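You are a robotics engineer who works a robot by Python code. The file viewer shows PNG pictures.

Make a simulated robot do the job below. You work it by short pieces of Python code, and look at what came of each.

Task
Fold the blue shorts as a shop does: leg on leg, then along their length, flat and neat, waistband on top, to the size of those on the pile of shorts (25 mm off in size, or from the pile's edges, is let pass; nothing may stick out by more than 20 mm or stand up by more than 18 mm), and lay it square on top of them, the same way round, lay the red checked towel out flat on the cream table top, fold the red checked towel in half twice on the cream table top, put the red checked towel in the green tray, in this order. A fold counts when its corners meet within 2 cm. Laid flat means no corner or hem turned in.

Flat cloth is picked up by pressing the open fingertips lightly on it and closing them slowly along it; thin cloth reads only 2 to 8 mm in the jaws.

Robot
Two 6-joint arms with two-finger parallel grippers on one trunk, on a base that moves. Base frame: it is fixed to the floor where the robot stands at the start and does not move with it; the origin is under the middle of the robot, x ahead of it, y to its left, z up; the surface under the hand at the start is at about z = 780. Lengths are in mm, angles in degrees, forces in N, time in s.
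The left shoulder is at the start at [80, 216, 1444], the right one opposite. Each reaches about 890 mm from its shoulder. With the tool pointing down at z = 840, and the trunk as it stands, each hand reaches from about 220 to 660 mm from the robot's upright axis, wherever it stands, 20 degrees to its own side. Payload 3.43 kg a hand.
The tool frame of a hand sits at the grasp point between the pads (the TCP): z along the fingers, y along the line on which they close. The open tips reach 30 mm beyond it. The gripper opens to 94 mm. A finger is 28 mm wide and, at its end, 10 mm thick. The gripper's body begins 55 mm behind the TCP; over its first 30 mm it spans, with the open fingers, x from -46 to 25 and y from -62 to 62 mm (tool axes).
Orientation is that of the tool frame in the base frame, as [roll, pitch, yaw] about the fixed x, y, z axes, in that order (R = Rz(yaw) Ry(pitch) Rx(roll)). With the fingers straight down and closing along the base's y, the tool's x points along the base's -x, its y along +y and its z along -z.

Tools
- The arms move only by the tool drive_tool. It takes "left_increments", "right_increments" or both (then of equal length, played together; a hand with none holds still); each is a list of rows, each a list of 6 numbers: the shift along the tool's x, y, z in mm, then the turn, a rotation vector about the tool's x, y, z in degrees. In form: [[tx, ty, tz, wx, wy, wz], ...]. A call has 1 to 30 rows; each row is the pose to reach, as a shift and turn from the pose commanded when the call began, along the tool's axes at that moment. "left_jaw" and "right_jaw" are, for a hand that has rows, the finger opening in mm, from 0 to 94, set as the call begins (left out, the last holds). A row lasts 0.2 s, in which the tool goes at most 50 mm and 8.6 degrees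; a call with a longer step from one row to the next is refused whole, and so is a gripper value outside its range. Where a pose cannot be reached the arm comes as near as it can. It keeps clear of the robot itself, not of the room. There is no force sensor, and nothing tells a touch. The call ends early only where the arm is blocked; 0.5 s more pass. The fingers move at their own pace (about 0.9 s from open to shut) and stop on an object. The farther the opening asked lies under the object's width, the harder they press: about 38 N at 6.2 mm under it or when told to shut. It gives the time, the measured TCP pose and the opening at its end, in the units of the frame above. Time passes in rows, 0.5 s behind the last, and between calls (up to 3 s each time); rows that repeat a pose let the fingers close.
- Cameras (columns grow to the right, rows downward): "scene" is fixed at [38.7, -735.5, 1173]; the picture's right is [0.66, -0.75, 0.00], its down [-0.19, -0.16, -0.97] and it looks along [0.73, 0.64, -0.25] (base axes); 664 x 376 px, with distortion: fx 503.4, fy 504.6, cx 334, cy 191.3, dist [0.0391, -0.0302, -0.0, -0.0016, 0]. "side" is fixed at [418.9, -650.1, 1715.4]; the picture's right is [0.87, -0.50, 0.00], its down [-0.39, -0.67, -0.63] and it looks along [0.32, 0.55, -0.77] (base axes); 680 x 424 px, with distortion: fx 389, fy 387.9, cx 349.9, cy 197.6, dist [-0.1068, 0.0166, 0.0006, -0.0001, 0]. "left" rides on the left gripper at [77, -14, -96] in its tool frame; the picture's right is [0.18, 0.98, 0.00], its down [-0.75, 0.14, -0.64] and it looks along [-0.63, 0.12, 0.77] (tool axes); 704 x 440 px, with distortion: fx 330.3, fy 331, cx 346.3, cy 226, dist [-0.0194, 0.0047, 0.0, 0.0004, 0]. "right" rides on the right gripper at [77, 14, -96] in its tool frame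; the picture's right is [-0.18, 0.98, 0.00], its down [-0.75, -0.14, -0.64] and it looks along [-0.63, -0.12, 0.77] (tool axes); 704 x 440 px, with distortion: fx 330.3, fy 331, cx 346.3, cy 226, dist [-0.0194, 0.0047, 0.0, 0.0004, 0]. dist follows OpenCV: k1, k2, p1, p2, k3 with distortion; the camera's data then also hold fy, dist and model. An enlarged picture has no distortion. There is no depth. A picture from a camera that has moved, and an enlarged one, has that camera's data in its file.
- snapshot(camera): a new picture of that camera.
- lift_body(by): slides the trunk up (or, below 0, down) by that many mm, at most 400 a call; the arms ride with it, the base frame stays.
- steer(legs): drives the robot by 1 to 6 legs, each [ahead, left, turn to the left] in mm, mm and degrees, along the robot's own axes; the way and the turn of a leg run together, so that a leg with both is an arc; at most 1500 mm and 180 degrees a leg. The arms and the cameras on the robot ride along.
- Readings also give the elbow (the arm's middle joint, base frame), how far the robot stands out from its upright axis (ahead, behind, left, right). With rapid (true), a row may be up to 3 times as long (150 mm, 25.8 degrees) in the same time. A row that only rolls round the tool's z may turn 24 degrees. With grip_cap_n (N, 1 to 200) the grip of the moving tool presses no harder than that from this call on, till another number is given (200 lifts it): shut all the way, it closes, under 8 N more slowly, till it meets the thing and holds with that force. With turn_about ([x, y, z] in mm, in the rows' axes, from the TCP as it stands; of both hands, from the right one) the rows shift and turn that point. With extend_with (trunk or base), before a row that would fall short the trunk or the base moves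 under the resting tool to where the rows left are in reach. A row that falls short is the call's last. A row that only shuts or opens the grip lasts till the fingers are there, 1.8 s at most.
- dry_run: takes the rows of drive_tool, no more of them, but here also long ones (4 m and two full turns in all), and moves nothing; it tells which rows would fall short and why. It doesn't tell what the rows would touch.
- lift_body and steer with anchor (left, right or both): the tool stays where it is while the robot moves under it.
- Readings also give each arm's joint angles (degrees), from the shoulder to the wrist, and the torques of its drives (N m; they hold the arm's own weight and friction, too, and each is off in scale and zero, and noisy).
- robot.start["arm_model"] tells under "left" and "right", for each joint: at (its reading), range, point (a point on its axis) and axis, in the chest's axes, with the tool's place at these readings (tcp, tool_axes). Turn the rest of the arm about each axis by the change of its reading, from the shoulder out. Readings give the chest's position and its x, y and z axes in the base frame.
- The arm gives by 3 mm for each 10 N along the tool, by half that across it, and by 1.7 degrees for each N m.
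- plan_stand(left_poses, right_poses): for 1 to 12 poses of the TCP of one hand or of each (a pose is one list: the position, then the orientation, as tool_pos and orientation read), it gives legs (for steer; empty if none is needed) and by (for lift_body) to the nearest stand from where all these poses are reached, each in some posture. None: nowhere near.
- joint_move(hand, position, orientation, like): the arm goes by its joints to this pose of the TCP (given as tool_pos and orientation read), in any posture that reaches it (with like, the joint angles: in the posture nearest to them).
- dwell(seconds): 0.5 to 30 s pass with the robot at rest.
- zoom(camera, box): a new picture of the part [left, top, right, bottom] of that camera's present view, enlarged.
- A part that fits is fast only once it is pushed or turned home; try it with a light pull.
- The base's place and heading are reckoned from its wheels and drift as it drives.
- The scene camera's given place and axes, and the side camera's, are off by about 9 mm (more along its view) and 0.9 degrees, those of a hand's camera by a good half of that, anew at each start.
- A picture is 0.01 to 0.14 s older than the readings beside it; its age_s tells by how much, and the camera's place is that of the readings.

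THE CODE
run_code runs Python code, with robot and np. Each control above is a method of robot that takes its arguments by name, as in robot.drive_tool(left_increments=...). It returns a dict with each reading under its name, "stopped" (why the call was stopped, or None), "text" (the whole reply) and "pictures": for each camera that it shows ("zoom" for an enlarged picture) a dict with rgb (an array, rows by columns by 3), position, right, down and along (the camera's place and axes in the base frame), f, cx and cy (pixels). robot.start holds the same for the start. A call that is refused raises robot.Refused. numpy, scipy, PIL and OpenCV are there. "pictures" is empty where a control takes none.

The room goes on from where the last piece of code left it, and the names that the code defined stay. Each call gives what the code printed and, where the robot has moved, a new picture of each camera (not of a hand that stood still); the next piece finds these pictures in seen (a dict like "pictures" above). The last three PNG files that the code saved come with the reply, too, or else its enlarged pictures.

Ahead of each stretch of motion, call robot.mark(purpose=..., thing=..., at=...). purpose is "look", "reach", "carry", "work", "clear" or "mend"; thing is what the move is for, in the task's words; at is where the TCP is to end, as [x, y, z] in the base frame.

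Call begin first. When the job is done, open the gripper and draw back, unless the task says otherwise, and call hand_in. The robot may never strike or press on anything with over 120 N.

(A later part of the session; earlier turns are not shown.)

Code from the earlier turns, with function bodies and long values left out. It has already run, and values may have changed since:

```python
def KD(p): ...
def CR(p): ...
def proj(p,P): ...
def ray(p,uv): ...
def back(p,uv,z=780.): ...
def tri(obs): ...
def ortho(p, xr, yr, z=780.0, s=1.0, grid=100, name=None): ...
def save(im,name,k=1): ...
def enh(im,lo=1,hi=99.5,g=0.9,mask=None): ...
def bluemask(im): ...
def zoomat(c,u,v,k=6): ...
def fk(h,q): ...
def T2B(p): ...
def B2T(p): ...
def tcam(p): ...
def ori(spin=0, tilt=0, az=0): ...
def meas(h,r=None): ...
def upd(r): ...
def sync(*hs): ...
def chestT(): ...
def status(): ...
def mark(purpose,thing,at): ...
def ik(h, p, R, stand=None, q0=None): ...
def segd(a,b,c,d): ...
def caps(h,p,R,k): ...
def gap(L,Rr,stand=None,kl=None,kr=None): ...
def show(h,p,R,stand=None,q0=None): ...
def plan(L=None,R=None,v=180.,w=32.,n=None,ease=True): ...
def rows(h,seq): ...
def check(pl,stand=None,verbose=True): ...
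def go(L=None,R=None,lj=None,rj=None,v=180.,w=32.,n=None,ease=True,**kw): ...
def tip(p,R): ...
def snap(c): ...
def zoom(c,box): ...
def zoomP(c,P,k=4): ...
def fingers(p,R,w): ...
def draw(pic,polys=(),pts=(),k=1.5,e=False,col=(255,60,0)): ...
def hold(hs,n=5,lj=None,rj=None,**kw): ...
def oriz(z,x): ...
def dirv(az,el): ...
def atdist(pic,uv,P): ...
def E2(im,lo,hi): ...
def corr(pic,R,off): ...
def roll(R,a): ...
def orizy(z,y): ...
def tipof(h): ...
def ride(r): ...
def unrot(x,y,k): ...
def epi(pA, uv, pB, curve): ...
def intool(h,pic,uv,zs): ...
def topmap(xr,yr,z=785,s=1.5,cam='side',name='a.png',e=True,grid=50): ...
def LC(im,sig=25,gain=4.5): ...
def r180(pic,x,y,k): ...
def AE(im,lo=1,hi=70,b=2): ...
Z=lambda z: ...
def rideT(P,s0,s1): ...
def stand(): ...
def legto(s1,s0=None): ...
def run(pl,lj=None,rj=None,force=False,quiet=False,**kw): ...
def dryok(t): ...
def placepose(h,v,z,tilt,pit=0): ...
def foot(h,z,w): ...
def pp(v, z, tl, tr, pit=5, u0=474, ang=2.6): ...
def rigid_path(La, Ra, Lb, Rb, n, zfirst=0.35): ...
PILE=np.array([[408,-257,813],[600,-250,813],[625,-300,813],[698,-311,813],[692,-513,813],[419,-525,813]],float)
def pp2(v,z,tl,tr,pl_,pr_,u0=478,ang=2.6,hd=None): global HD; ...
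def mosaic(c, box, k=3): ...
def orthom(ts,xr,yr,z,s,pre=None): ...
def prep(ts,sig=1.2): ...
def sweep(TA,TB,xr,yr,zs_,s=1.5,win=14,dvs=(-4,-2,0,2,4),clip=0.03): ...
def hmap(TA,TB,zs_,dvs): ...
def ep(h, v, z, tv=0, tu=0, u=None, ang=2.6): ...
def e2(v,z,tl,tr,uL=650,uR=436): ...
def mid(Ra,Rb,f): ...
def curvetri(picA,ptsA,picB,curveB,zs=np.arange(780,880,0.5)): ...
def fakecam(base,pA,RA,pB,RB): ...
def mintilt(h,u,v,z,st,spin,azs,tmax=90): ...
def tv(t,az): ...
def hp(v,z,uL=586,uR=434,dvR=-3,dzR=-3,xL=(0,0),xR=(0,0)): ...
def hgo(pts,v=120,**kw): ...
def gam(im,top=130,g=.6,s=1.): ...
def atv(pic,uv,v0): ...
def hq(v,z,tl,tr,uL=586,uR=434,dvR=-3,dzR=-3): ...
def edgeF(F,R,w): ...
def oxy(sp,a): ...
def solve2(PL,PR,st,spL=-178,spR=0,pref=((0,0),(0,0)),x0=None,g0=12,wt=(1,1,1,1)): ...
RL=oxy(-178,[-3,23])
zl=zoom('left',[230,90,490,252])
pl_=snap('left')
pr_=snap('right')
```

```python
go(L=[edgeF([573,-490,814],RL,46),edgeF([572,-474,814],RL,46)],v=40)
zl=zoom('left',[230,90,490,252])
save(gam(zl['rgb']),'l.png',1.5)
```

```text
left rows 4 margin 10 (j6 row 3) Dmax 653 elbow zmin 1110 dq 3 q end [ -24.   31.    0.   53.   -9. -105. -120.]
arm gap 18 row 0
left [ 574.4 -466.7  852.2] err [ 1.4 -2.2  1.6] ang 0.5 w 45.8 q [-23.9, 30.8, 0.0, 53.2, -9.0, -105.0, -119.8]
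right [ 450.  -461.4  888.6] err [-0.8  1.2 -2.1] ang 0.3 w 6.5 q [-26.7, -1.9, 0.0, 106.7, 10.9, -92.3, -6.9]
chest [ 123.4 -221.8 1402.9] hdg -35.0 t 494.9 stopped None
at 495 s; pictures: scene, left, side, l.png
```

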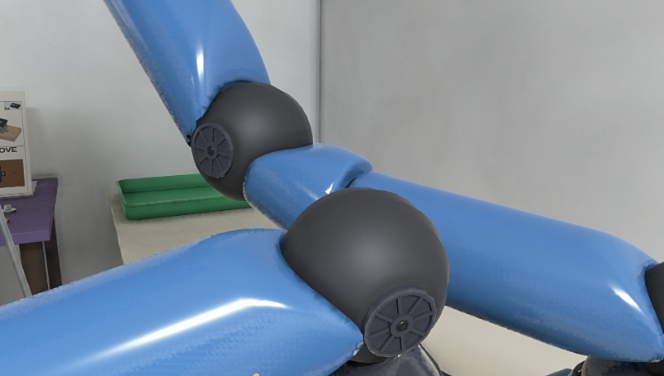

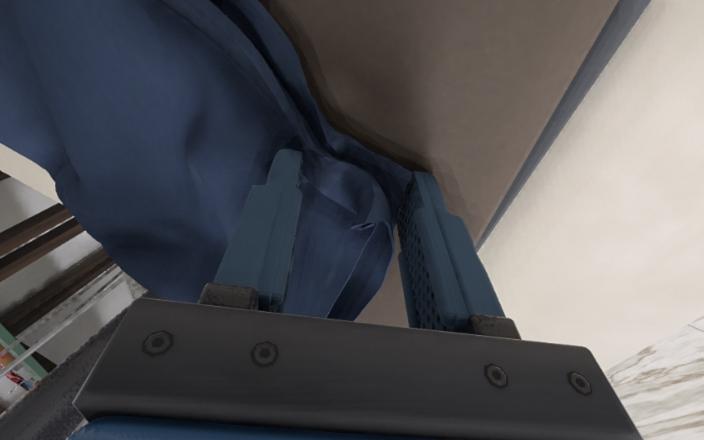

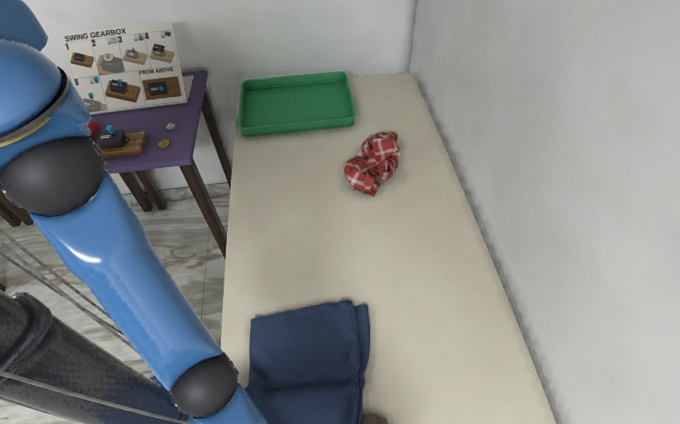

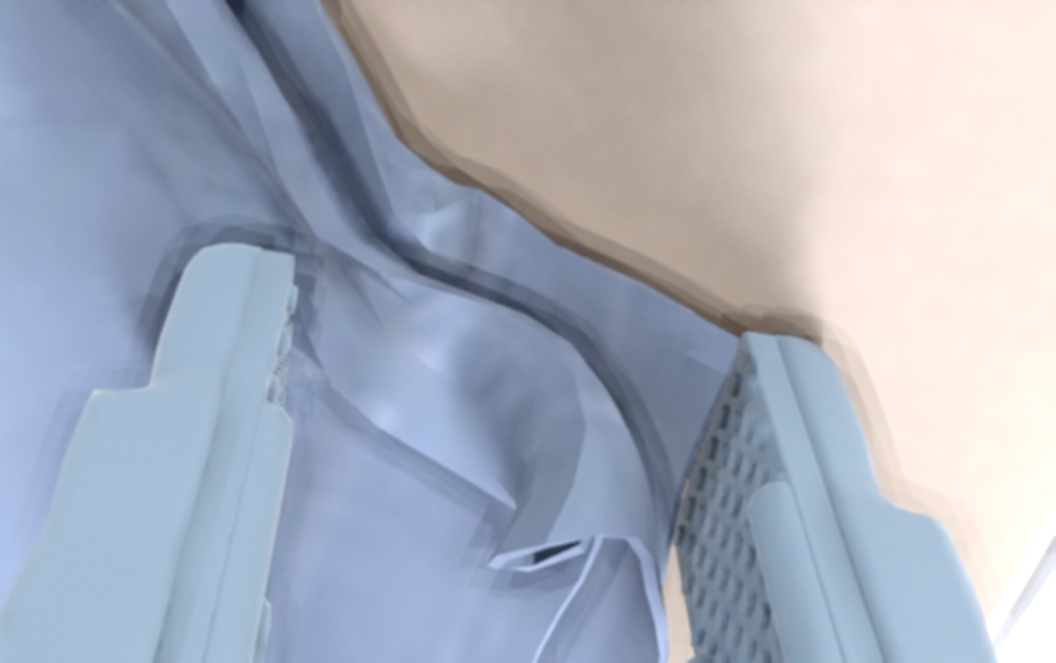

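```python
RL=oxy(-178,[-3,12])
go(L=[edgeF([573,-476,813],RL,46)],v=40,w=25,quiet=True)
RL=oxy(-178,[-3,15])
go(L=[edgeF([573,-467,812],RL,27)],lj=27,n=2,quiet=True)
status()
zl=zoom('left',[230,90,490,252])
save(gam(zl['rgb']),'l.png',1.5)
```

```text
left [ 573.  -461.9  846.1] err [-1.1 -0.1  1.6] ang 0.2 w 26.7 q [-22.1, 25.0, 0.0, 63.2, -5.5, -102.3, -121.4]
right [ 450.1 -461.3  889. ] err [-0.7  1.4 -1.7] ang 0.3 w 6.5 q [-26.7, -1.9, 0.0, 106.7, 10.9, -92.3, -6.9]
chest [ 122.6 -222.  1403. ] hdg -35.0 t 497.2 stopped None
at 497 s; pictures: scene, left, side, l.png
```

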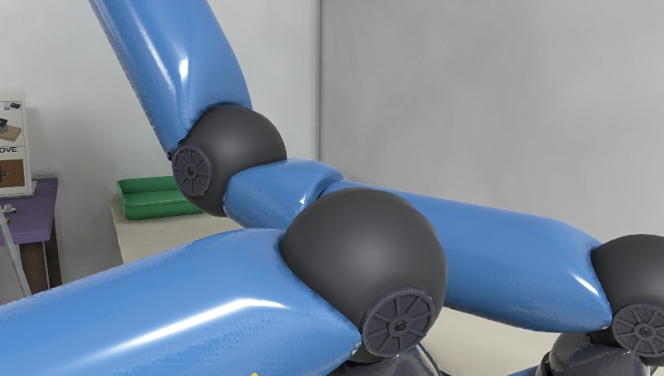

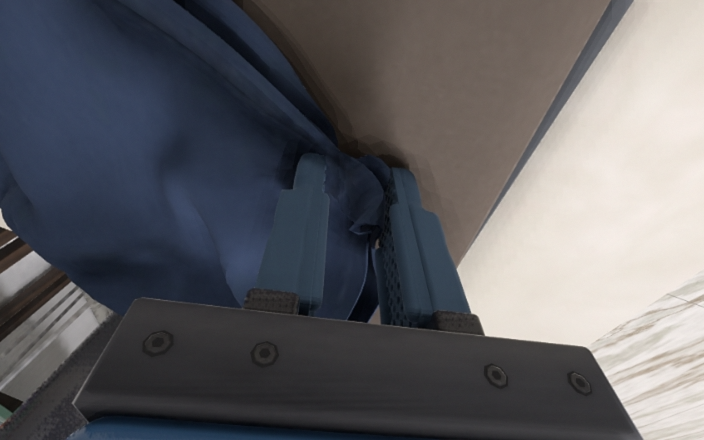

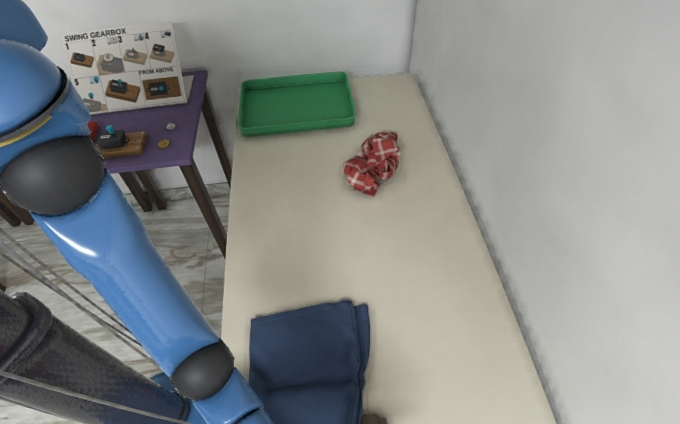

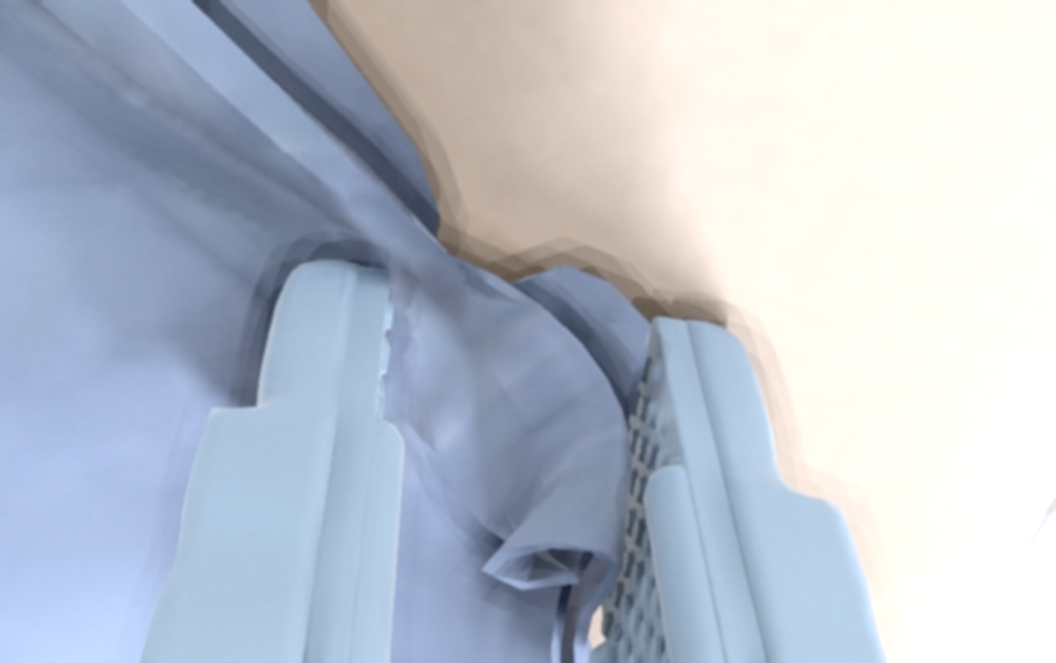

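```python
RL=oxy(-178,[-3,17])
go(L=[edgeF([573,-457,812],RL,8)],lj=0,n=3,quiet=True);hold(['left'],1)
status()
go(L=[tip([575,-462,862],oxy(-178,[-3,6]))],R=[tip([458,-460,862],oxy(0,[8,4]))],v=70,w=25)
zl=zoom('left',[200,50,520,250])
save(gam(zl['rgb']),'l.png',1.5)
```

```text
left [ 574.  -463.9  846.8] err [-0.5 -1.9  5. ] ang 0.2 w 7.5 q [-22.6, 26.9, 0.0, 60.0, -6.5, -102.8, -121.1]
right [ 449.8 -461.4  889. ] err [-1.   1.2 -1.7] ang 0.3 w 6.5 q [-26.7, -2.0, 0.0, 106.7, 10.9, -92.2, -6.9]
chest [ 121.7 -222.5 1403. ] hdg -35.0 t 498.7 stopped None
left rows 5 margin 9 (j6 row 4) Dmax 619 elbow zmin 1078 dq 6 q end [ -20.   21.    0.   79.   -1. -106. -123.]
right rows 5 margin 17 (j6 row 4) Dmax 477 elbow zmin 1040 dq 2 q end [-30.   2.   0. 104.   5. -98.  -4.]
arm gap 23 row 4
left [ 576.3 -464.4  891.2] err [-0.2  0.7 -0.6] ang 0.4 w 5.9 q [-20.0, 20.6, 0.0, 79.1, -0.8, -106.7, -123.2]
right [ 454.6 -460.7  890. ] err [ 0.7  1.4 -1.6] ang 0.3 w 6.5 q [-30.1, 1.6, 0.0, 104.2, 4.8, -98.3, -3.9]
chest [ 123.5 -221.1 1403.9] hdg -35.0 t 500.1 stopped None
at 501 s; pictures: scene, right, left, side, l.png
```

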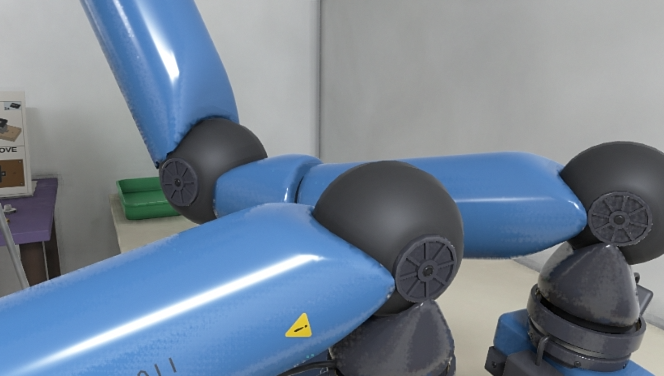

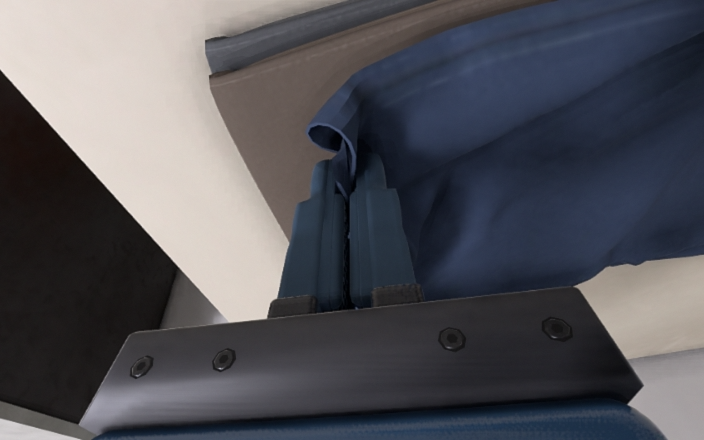

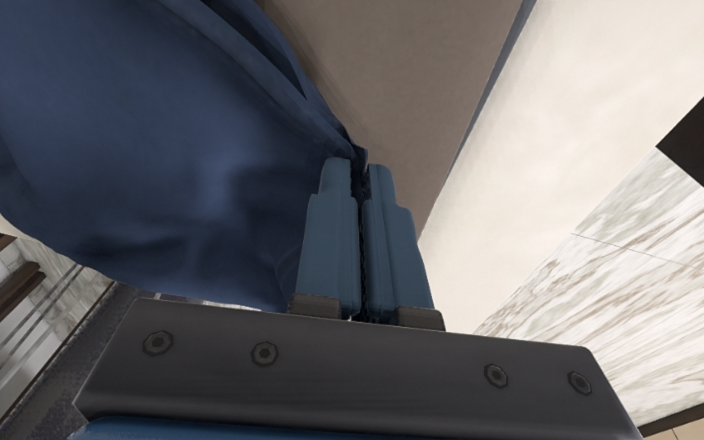

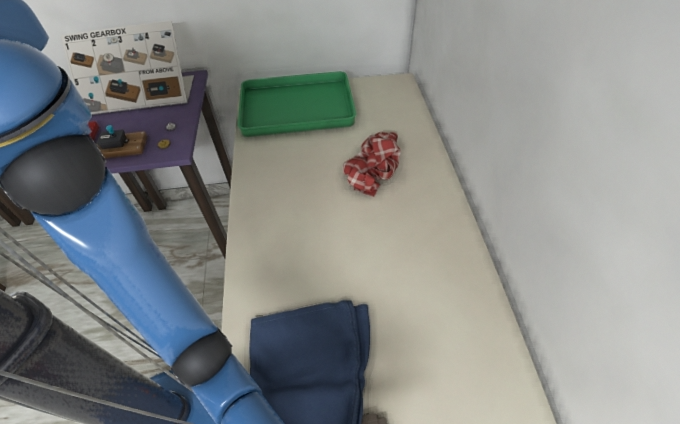

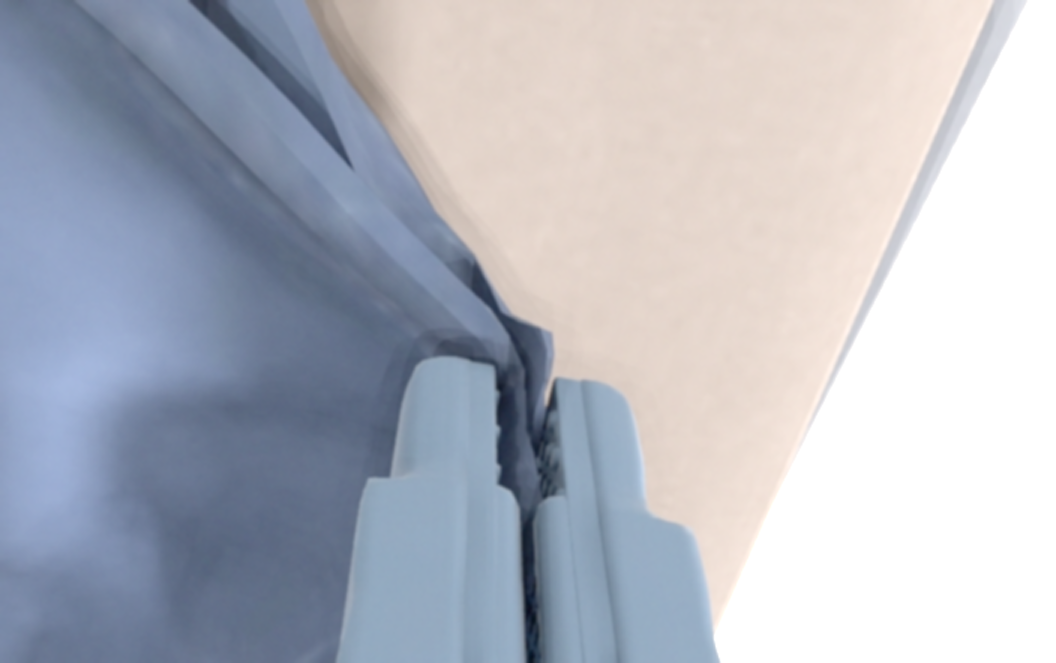

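```python
mark('work','blue shorts',[580,-530,1110])
ride(robot.lift_body(by=97));sync();status()
def two(PL,PR,**kw):
    x,c,kl,kr,g=solve2(PL,PR,None,**kw);print(PL,PR,np.round(x),round(c,1),round(g))
    return tip(PL,oxy(kw.get('spL',-178),x[:2])),tip(PR,oxy(kw.get('spR',0),x[2:]))
W_=[two((578,-490,1020),(455,-490,1020)),two((579,-530,1080),(454,-532,1080))]
go(L=[a for a,b in W_],R=[b for a,b in W_],v=100,w=20)
topmap((350,800),(-400,50),800,2,name='t.png')
```

```text
left [ 576.2 -464.   987. ] err [0. 0. 0.] ang 0.0 w 6.2 q [-20.0, 20.7, 0.0, 79.6, -0.9, -107.2, -123.2]
right [ 454.4 -461.1  986.7] err [0. 0. 0.] ang 0.0 w 6.5 q [-30.0, 1.6, 0.0, 104.6, 4.9, -98.7, -3.9]
chest [ 123.8 -222.4 1497.1] hdg -35.0 t 502.8 stopped None
(578, -490, 1020) (455, -490, 1020) [ 3. -2.  9.  1.] 0.9 26
(579, -530, 1080) (454, -532, 1080) [  6. -10.  18.  -4.] 5.0 53
left rows 9 margin 6 (j6 row 5) Dmax 563 elbow zmin 1169 dq 4 q end [ -24.   23.    0.   99.   -0. -109. -119.]
right rows 9 margin 6 (j6 row 5) Dmax 469 elbow zmin 1136 dq 3 q end [ -22.    2.    0.  126.   -0. -109.  -13.]
arm gap 23 row 0
left [ 576.9 -526.2 1110.3] err [ 1.2 -1.6  1. ] ang 0.3 w 5.0 q [-23.7, 23.0, 0.0, 98.4, -0.1, -109.5, -119.5]
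right [ 443.7 -530.5 1108.4] err [-0.8 -0.6  0. ] ang 0.3 w 6.5 q [-22.5, 1.9, 0.0, 126.2, -0.4, -109.1, -12.5]
chest [ 124.  -222.6 1497. ] hdg -35.0 t 505.4 stopped None
at 506 s; pictures: scene, right, left, side, t.png
```

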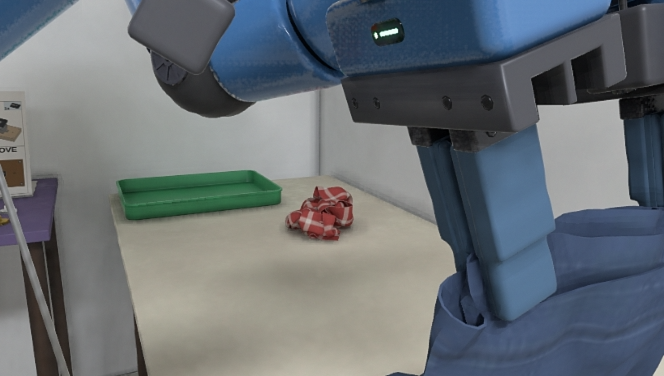

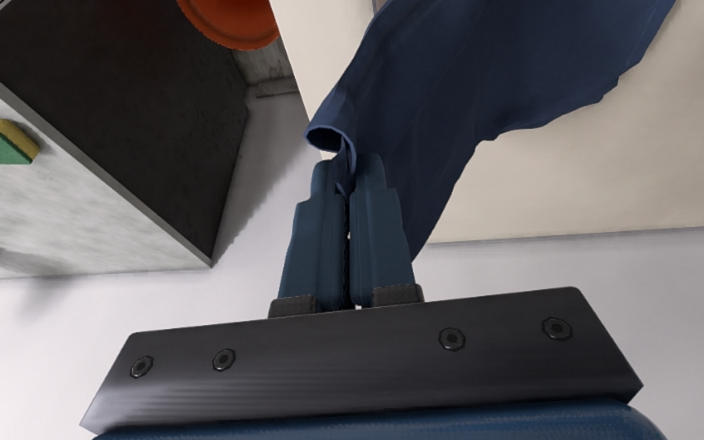

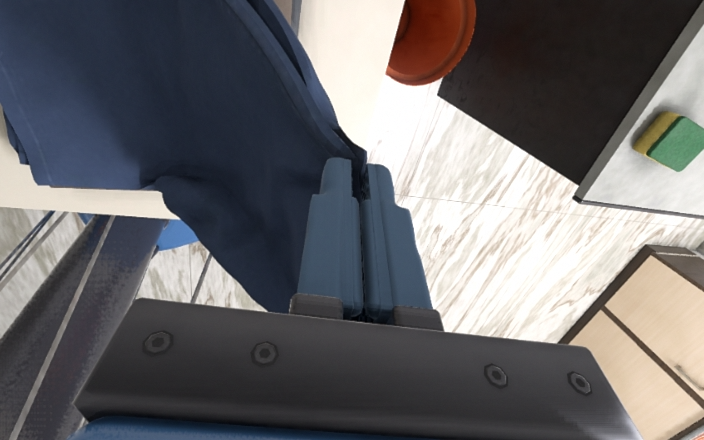

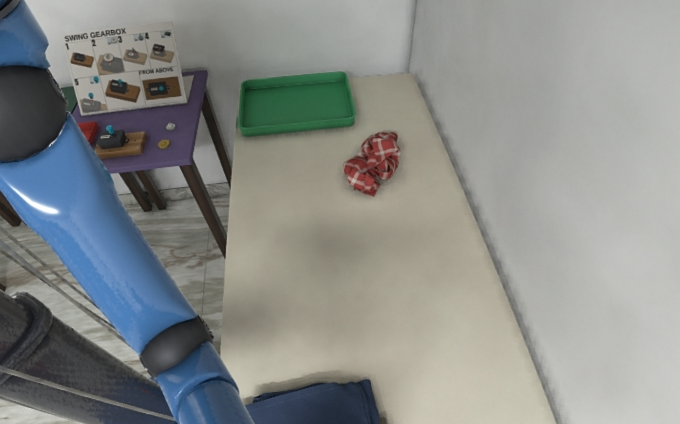

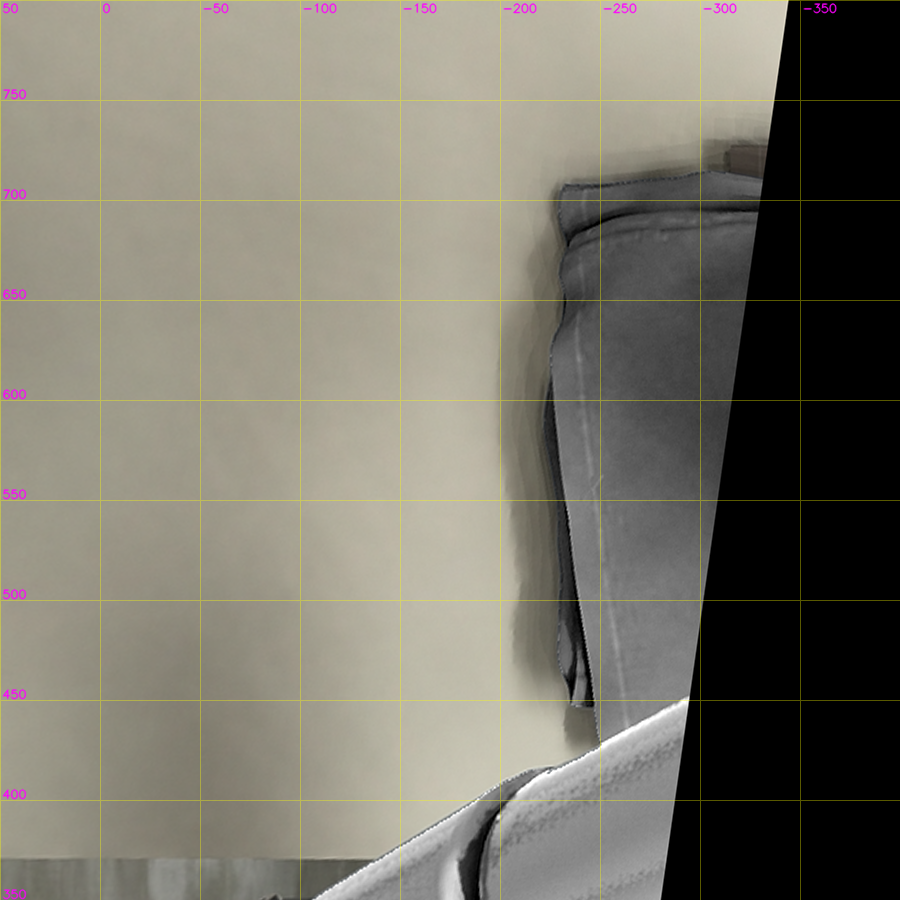

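```python
def camat(pic,h,p,R):
    p0,R0_=meas(h);c=dict(pic);M=R@R0_.T
    c['position']=np.array(p)+M@(pic['position']-p0)
    for k in('right','down','along'): c[k]=M@pic[k]
    return c
pl_=snap('left');pr_=snap('right')
c=camat(pl_,'left',[576.3,-464.4,891.2],oxy(-178,[-3,6]))
print([np.round(back(c,x,808)[:2]).tolist() for x in((487,5),(466,90),(440,190),(421,245))])
c=camat(pr_,'right',[454.6,-460.7,890.],oxy(0,[8,4]))
print([np.round(back(c,x,808)[:2]).tolist() for x in((209,78),(235,145),(270,210),(288,240),(300,45),(390,20))])
zl=zoom('left',[0,0,400,250]);zr=zoom('right',[300,0,704,250])
save(gam(zl['rgb']),'l.png',1.5);save(gam(zr['rgb']),'r.png',1.5)
sc=snap('scene');save(gam(zoom('scene',[380,170,664,376])['rgb'],top=200),'s.png',1.5)
```

```text
[[644.0, -503.0], [608.0, -511.0], [547.0, -522.0], [498.0, -529.0]]
[[423.0, -517.0], [462.0, -521.0], [516.0, -519.0], [550.0, -517.0], [418.0, -469.0], [416.0, -426.0]]
at 506 s; pictures: l.png, r.png, s.png
```

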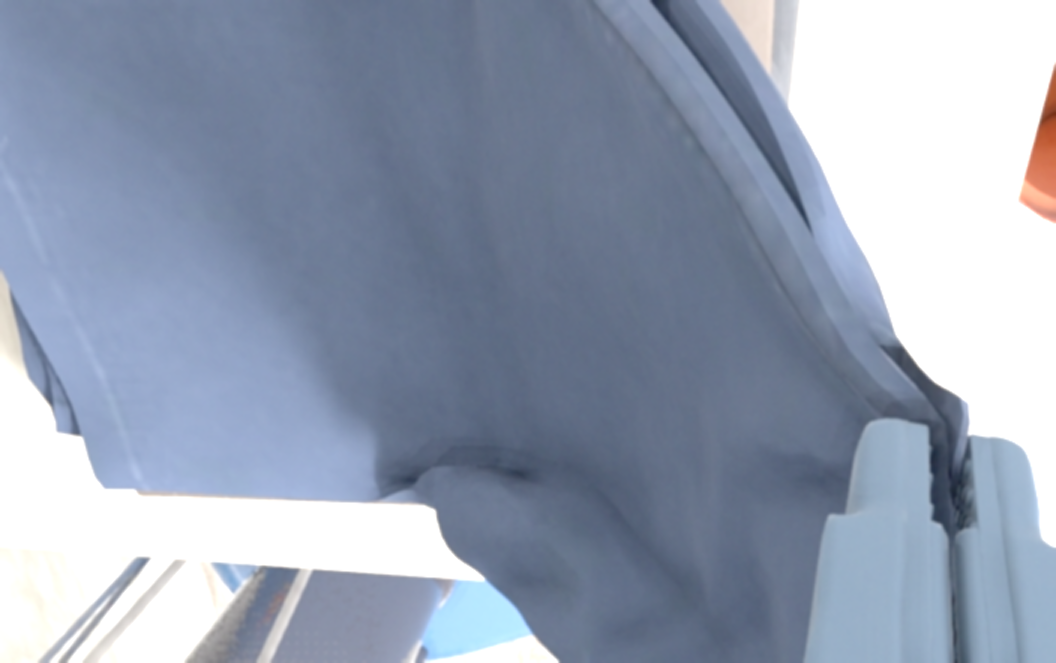

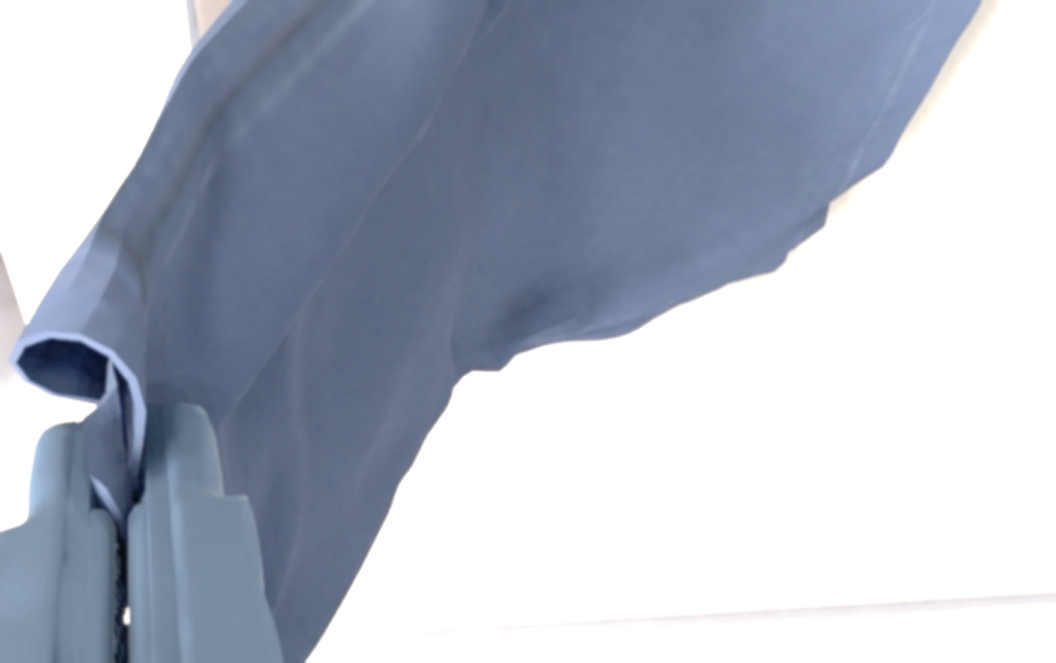

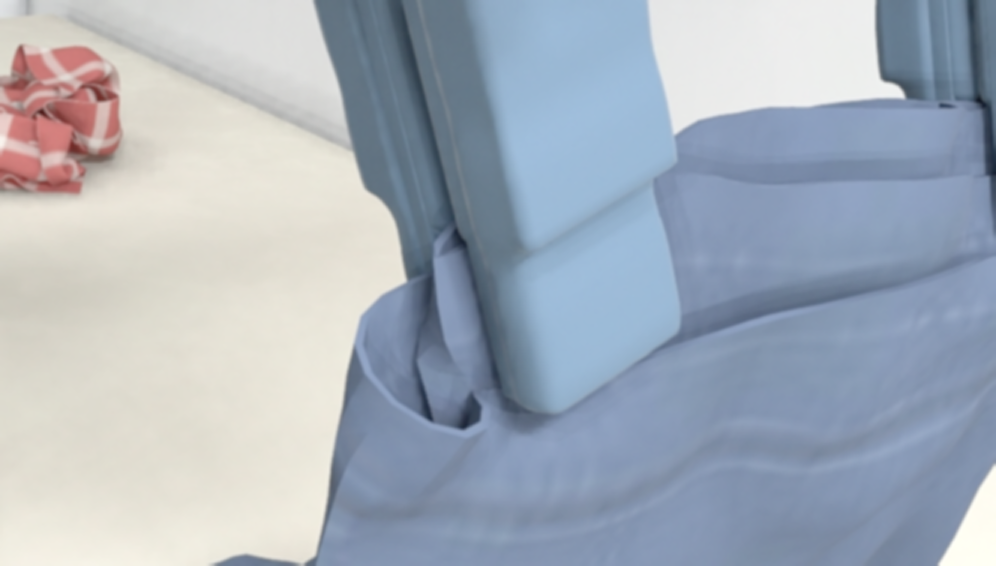

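```python
mark('work','blue shorts',[579,-590,1120])
W_=[two((579,-592,1092),(453,-596,1092))]
go(L=[a for a,b in W_],R=[b for a,b in W_],v=80,w=20)
topmap((400,800),(-400,-200),815,3,name='t.png',grid=25)
```

```text
(579, -592, 1092) (453, -596, 1092) [ 2. -6. 19. -6.] 4.6 64
left rows 6 margin 5 (j6 row 2) Dmax 566 elbow zmin 1181 dq 4 q end [ -27.   35.    0.   81.    1. -109. -116.]
right rows 6 margin 6 (j6 row 2) Dmax 382 elbow zmin 1136 dq 2 q end [ -13.    5.    0.  125.    1. -109.  -21.]
arm gap 54 row 0
left [ 578.1 -588.7 1122.3] err [0.4 0.  0.5] ang 0.3 w 5.0 q [-26.6, 34.9, 0.0, 80.9, 0.7, -109.0, -116.1]
right [ 443.1 -591.9 1120.5] err [0.  0.8 0.4] ang 0.2 w 6.5 q [-13.1, 4.5, 0.0, 125.1, 1.2, -109.2, -21.3]
chest [ 124.  -222.3 1497.1] hdg -35.0 t 507.9 stopped None
at 508 s; pictures: scene, right, left, side, t.png
```

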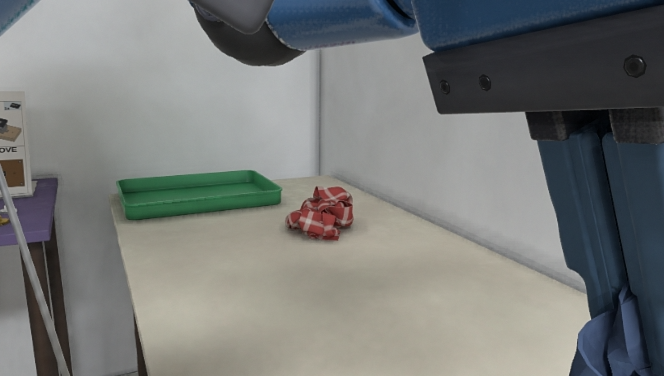

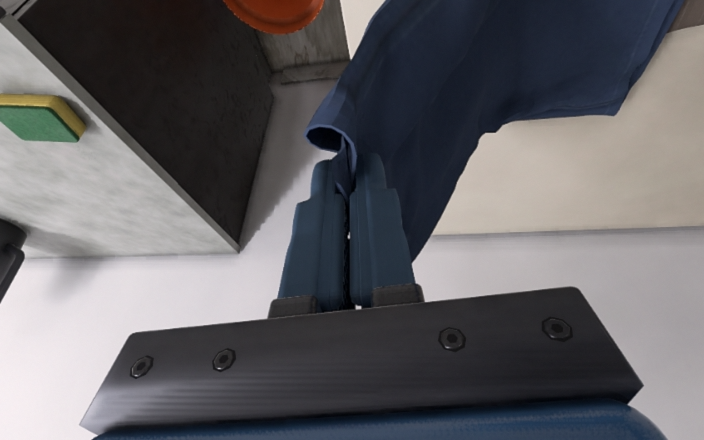

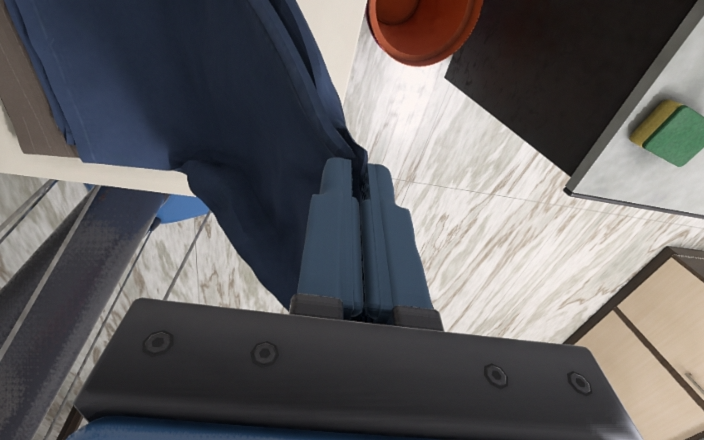

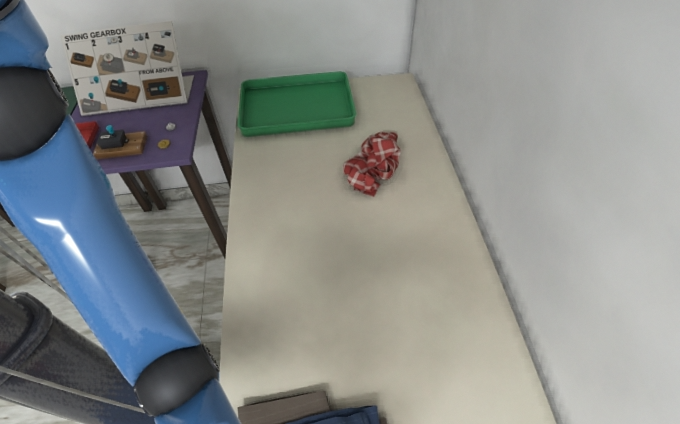

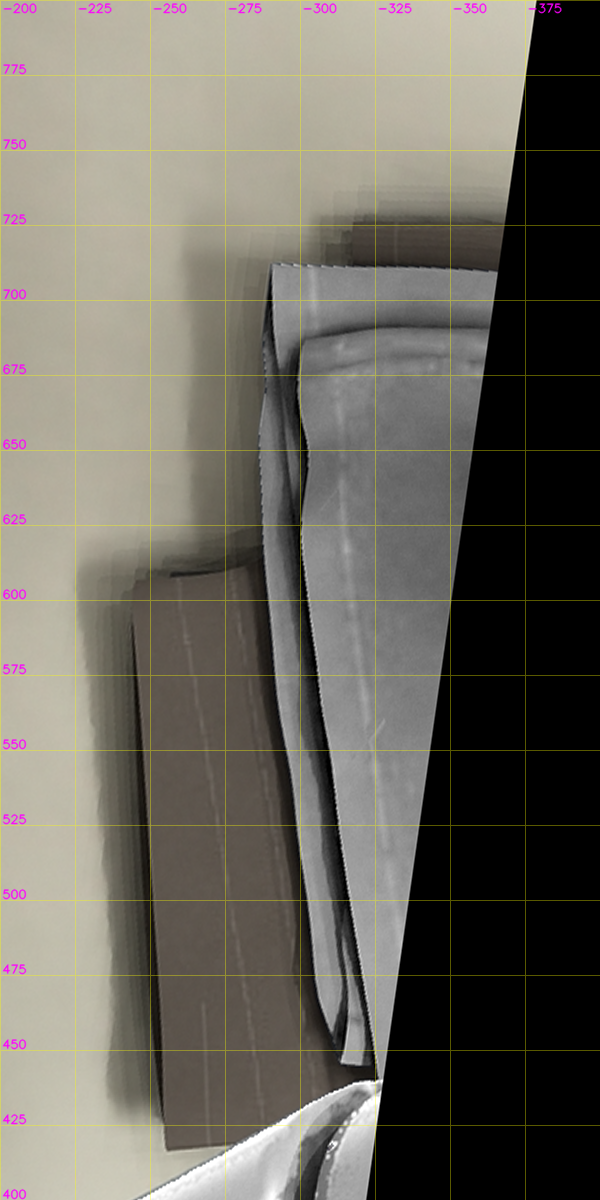

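```python
for st in ((112,-102,1497,-35),(90,-102,1497,-35),(100,-110,1470,-30)):
    print(st)
    for PL,PR,pf in (((578,-400,1005),(452,-405,1005),-5),((577,-300,895),(451,-307,895),-15),((576,-272,838),(450,-280,838),-22)):
        x,c,kl,kr,g=solve2(PL,PR,st,pref=((0,pf),(0,pf)));print('  ',np.round(x),round(c,1),'L',np.round(kl['q']),round(kl['D']),'R',np.round(kr['q']),round(g))
```

```text
(112, -102, 1497, -35)
   [ 0. -5.  4. -6.] 0.2 L [ -21.   24.    0.   84.    3. -103. -121.] 557 R [ -27.    7.    0.  107.   -5. -109.  -10.] 17
   [ -2. -17.   2. -12.] 0.2 L [  -7.    4.    0.   89.   14.  -83. -136.] 539 R [-45.   6.   0.  88. -13. -93.   9.] 12
   [ -2. -23.   2. -15.] 0.6 L [  -1.    1.    0.   81.   21.  -70. -147.] 565 R [-50.   9.   0.  73. -15. -85.  17.] 12
(90, -102, 1497, -35)
   [-0. -4.  3. -5.] 0.1 L [ -19.   26.    0.   80.    3. -102. -123.] 570 R [ -27.   11.    0.  102.   -5. -109.  -10.] 12
   [ -2. -17.   3. -12.] 0.3 L [  -5.    8.    0.   85.   14.  -83. -138.] 552 R [-44.   9.   0.  84. -12. -92.   9.] 12
   [ -2. -25.   3. -16.] 0.5 L [   1.    4.    0.   77.   23.  -70. -150.] 578 R [-50.  13.   0.  68. -16. -83.  17.] 12
(100, -110, 1470, -30)
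   [ 0. -5. 10. -7.] 1.0 L [ -24.   28.    0.   82.    3. -105. -123.] 563 R [ -23.    4.    0.  116.   -6. -109.   -9.] 30
   [ -2. -17.   3. -12.] 0.2 L [ -11.    8.    0.   89.   14.  -87. -137.] 538 R [-42.   5.   0.  94. -12. -99.  10.] 12
   [ -2. -25.   4. -17.] 0.5 L [  -4.    3.    0.   82.   23.  -74. -148.] 561 R [-49.   7.   0.  80. -18. -89.  19.] 12
at 508 s; pictures: none, as the robot has not moved
```

```python
mark('work','blue shorts',[578,-400,1035])
W_=[two((579,-590,1050),(453,-596,1050)),two((578,-560,1020),(452,-567,1020)),two((578,-525,1008),(452,-532,1008),pref=((0,-5),(0,-5)))]
go(L=[a for a,b in W_],R=[b for a,b in W_],v=90,w=20)
lg=legto((124,-102,1497,-35));print(lg)
ride(robot.steer(legs=[lg]));sync();status();print(tipof('left'),tipof('right'))
pl_=snap('left');pr_=snap('right')
save(gam(pl_['rgb']),'l.png',2);save(gam(pr_['rgb']),'r.png',2)
topmap((400,800),(-400,-200),815,3,name='t.png',grid=25)
```

```text
(579, -590, 1050) (453, -596, 1050) [-0. -0. 12. -5.] 1.7 45
(578, -560, 1020) (452, -567, 1020) [-0. -0.  8. -2.] 0.7 33
(578, -525, 1008) (452, -532, 1008) [-0. -5.  5. -6.] 0.3 22
left rows 8 margin 7 (j6 row 0) Dmax 604 elbow zmin 1179 dq 5 q end [ -22.   23.    0.   85.    3. -104. -120.]
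right rows 8 margin 6 (j6 row 7) Dmax 451 elbow zmin 1139 dq 4 q end [ -25.    5.    0.  110.   -5. -109.  -12.]
arm gap 22 row 7
left [ 577.5 -522.4 1037.8] err [-0.5 -0.  -0.1] ang 0.2 w 4.9 q [-22.3, 23.4, 0.0, 84.8, 2.7, -103.8, -119.9]
right [ 449.  -528.1 1036.6] err [-0.3  0.6 -1.1] ang 0.3 w 6.5 q [-25.4, 4.7, 0.0, 110.4, -5.8, -108.7, -11.8]
chest [ 124.2 -222.  1497.1] hdg -35.0 t 510.4 stopped None
[-69.1, 98.2, 0.0]
left [ 577.9 -403.8 1037.6] err [0. 0. 0.] ang 0.0 w 4.9 q [-22.3, 23.4, 0.0, 84.8, 2.7, -103.9, -119.9]
right [ 449.7 -408.3 1037.9] err [0. 0. 0.] ang 0.0 w 6.5 q [-25.4, 4.8, 0.0, 110.5, -5.7, -108.8, -11.7]
chest [ 123.  -102.7 1497.7] hdg -35.1 t 512.6 stopped None
[ 578.  -406.4 1007.7] [ 452.5 -411.7 1008.2]
at 513 s; pictures: scene, right, left, side, l.png, r.png, t.png
```

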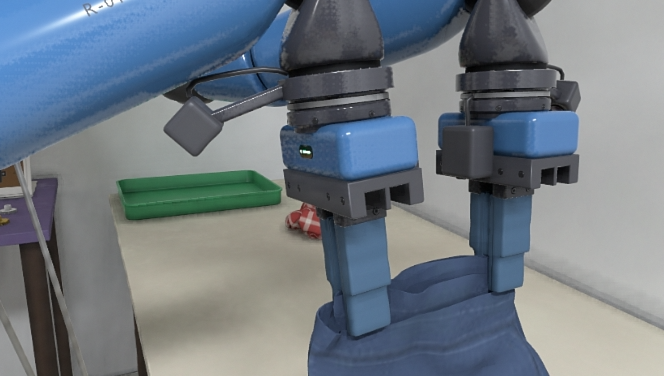

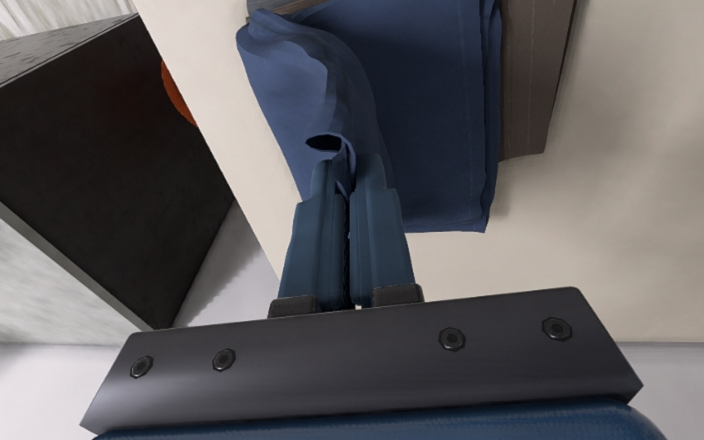

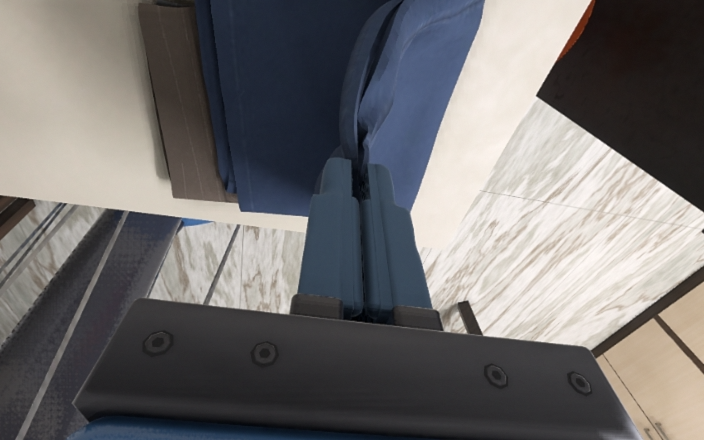

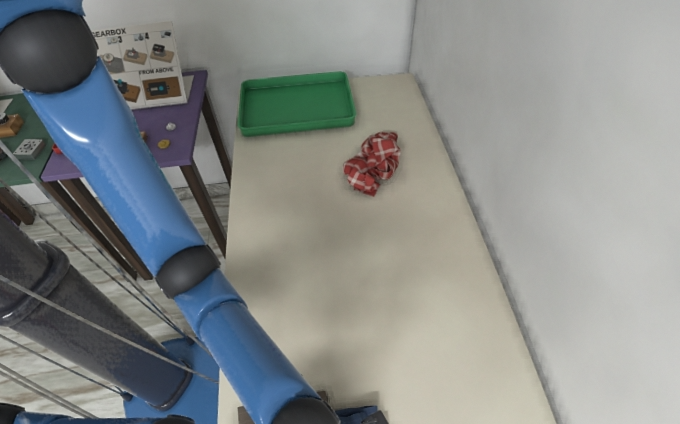

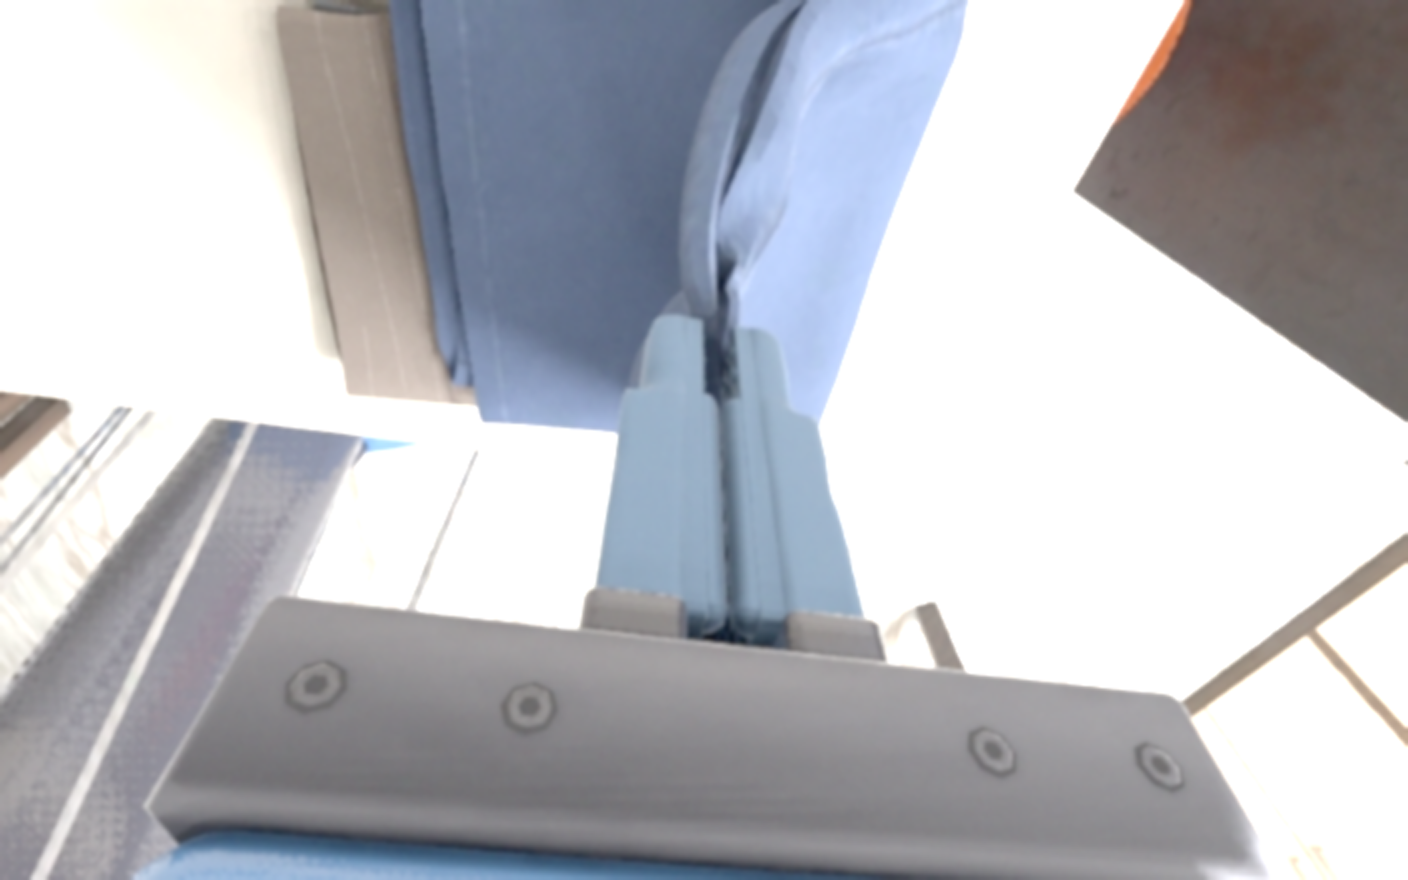

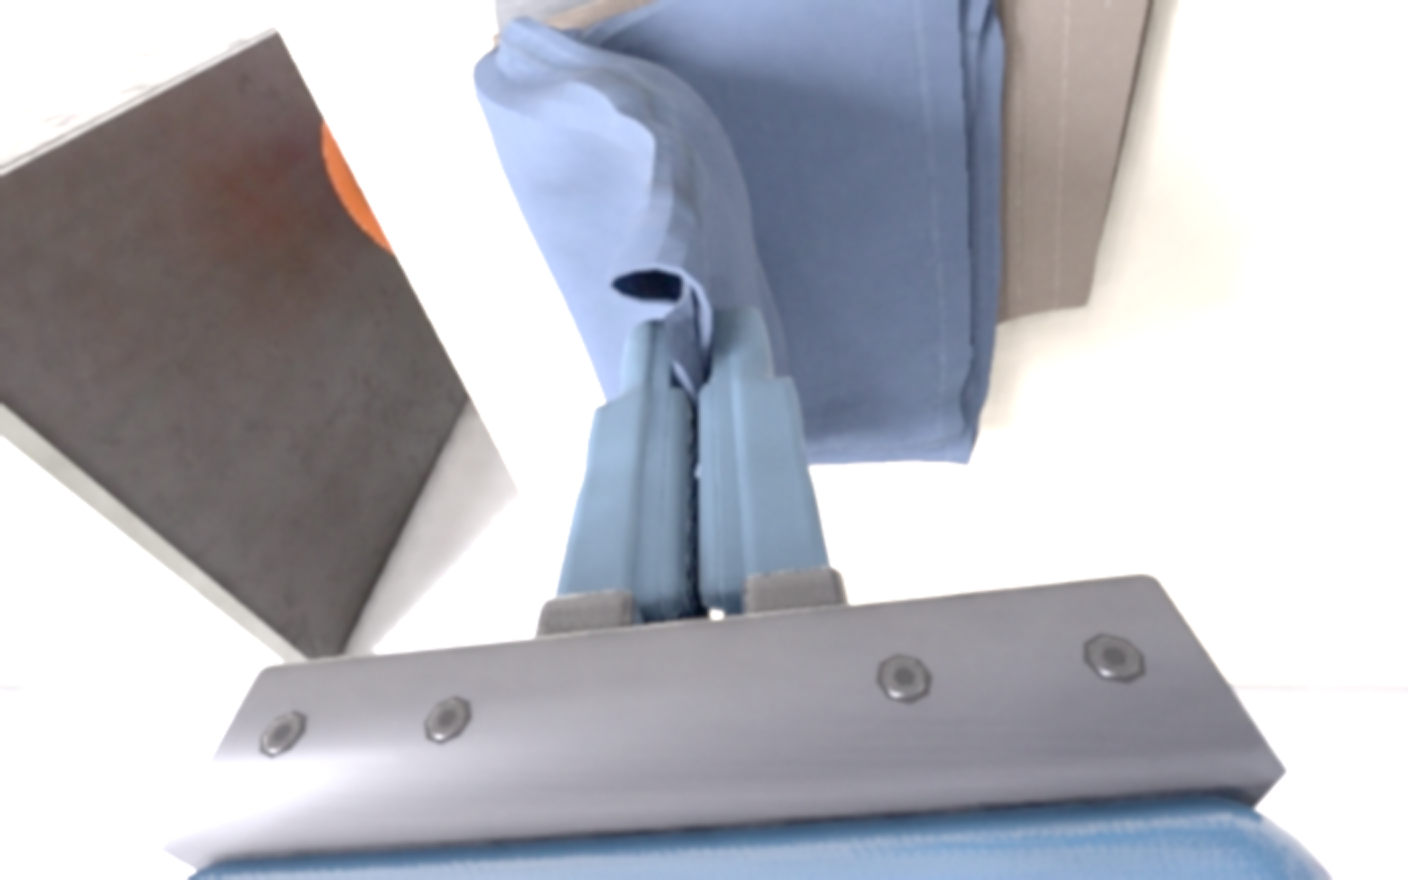

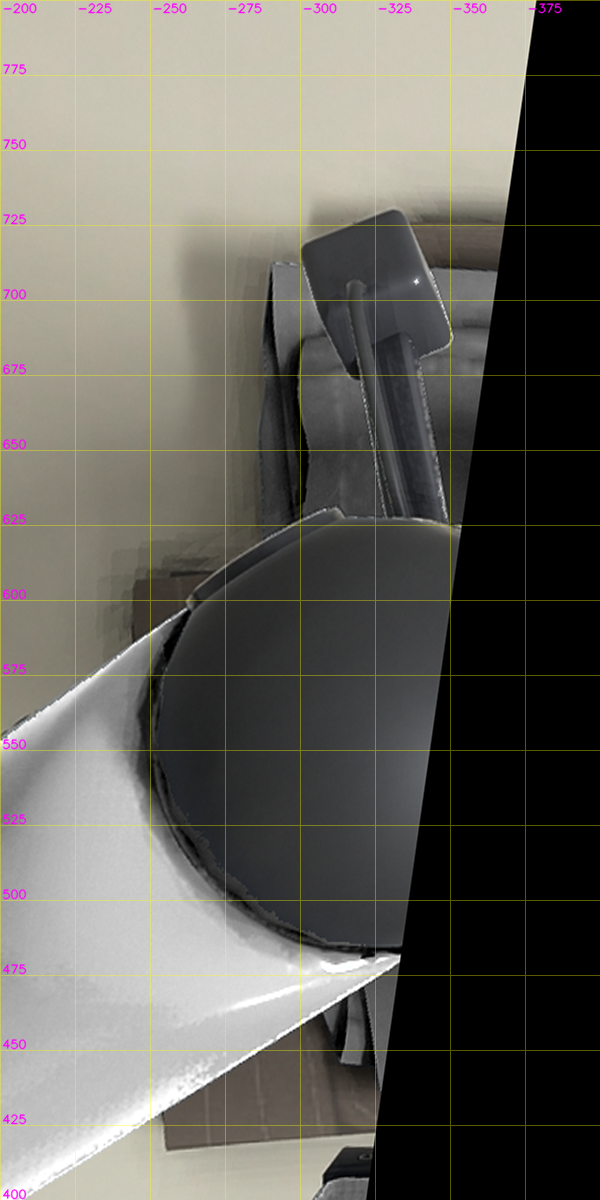

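```python
zl=zoom('left',[140,130,300,230])
save(gam(zl['rgb']),'l.png',1.5)
for nm,p,pts in(('L',pl_,[(483,420,820),(617,431,820),(348,393,811),(470,403,811),(455,383,816),(280,10,811),(965,0,830),(822,420,830)]),('R',pr_,[(968,462,816),(810,464,816),(1088,304,811),(478,70,830),(520,18,830),(495,42,808),(605,400,830)])):
    for x in pts: print(nm,x,np.round(back(p,np.array(x[:2])/2,x[2])[:2]))
```

```text
L (483, 420, 820) [ 400. -337.]
L (617, 431, 820) [ 403. -415.]
L (348, 393, 811) [ 401. -261.]
L (470, 403, 811) [ 404. -328.]
L (455, 383, 816) [ 421. -321.]
L (280, 10, 811) [ 588. -254.]
L (965, 0, 830) [ 649. -518.]
L (822, 420, 830) [ 438. -533.]
R (968, 462, 816) [ 705. -297.]
R (810, 464, 816) [ 697. -399.]
R (1088, 304, 811) [ 593. -247.]
R (478, 70, 830) [ 428. -519.]
R (520, 18, 830) [ 414. -494.]
R (495, 42, 808) [ 424. -516.]
R (605, 400, 830) [ 614. -518.]
at 513 s; pictures: l.png
```

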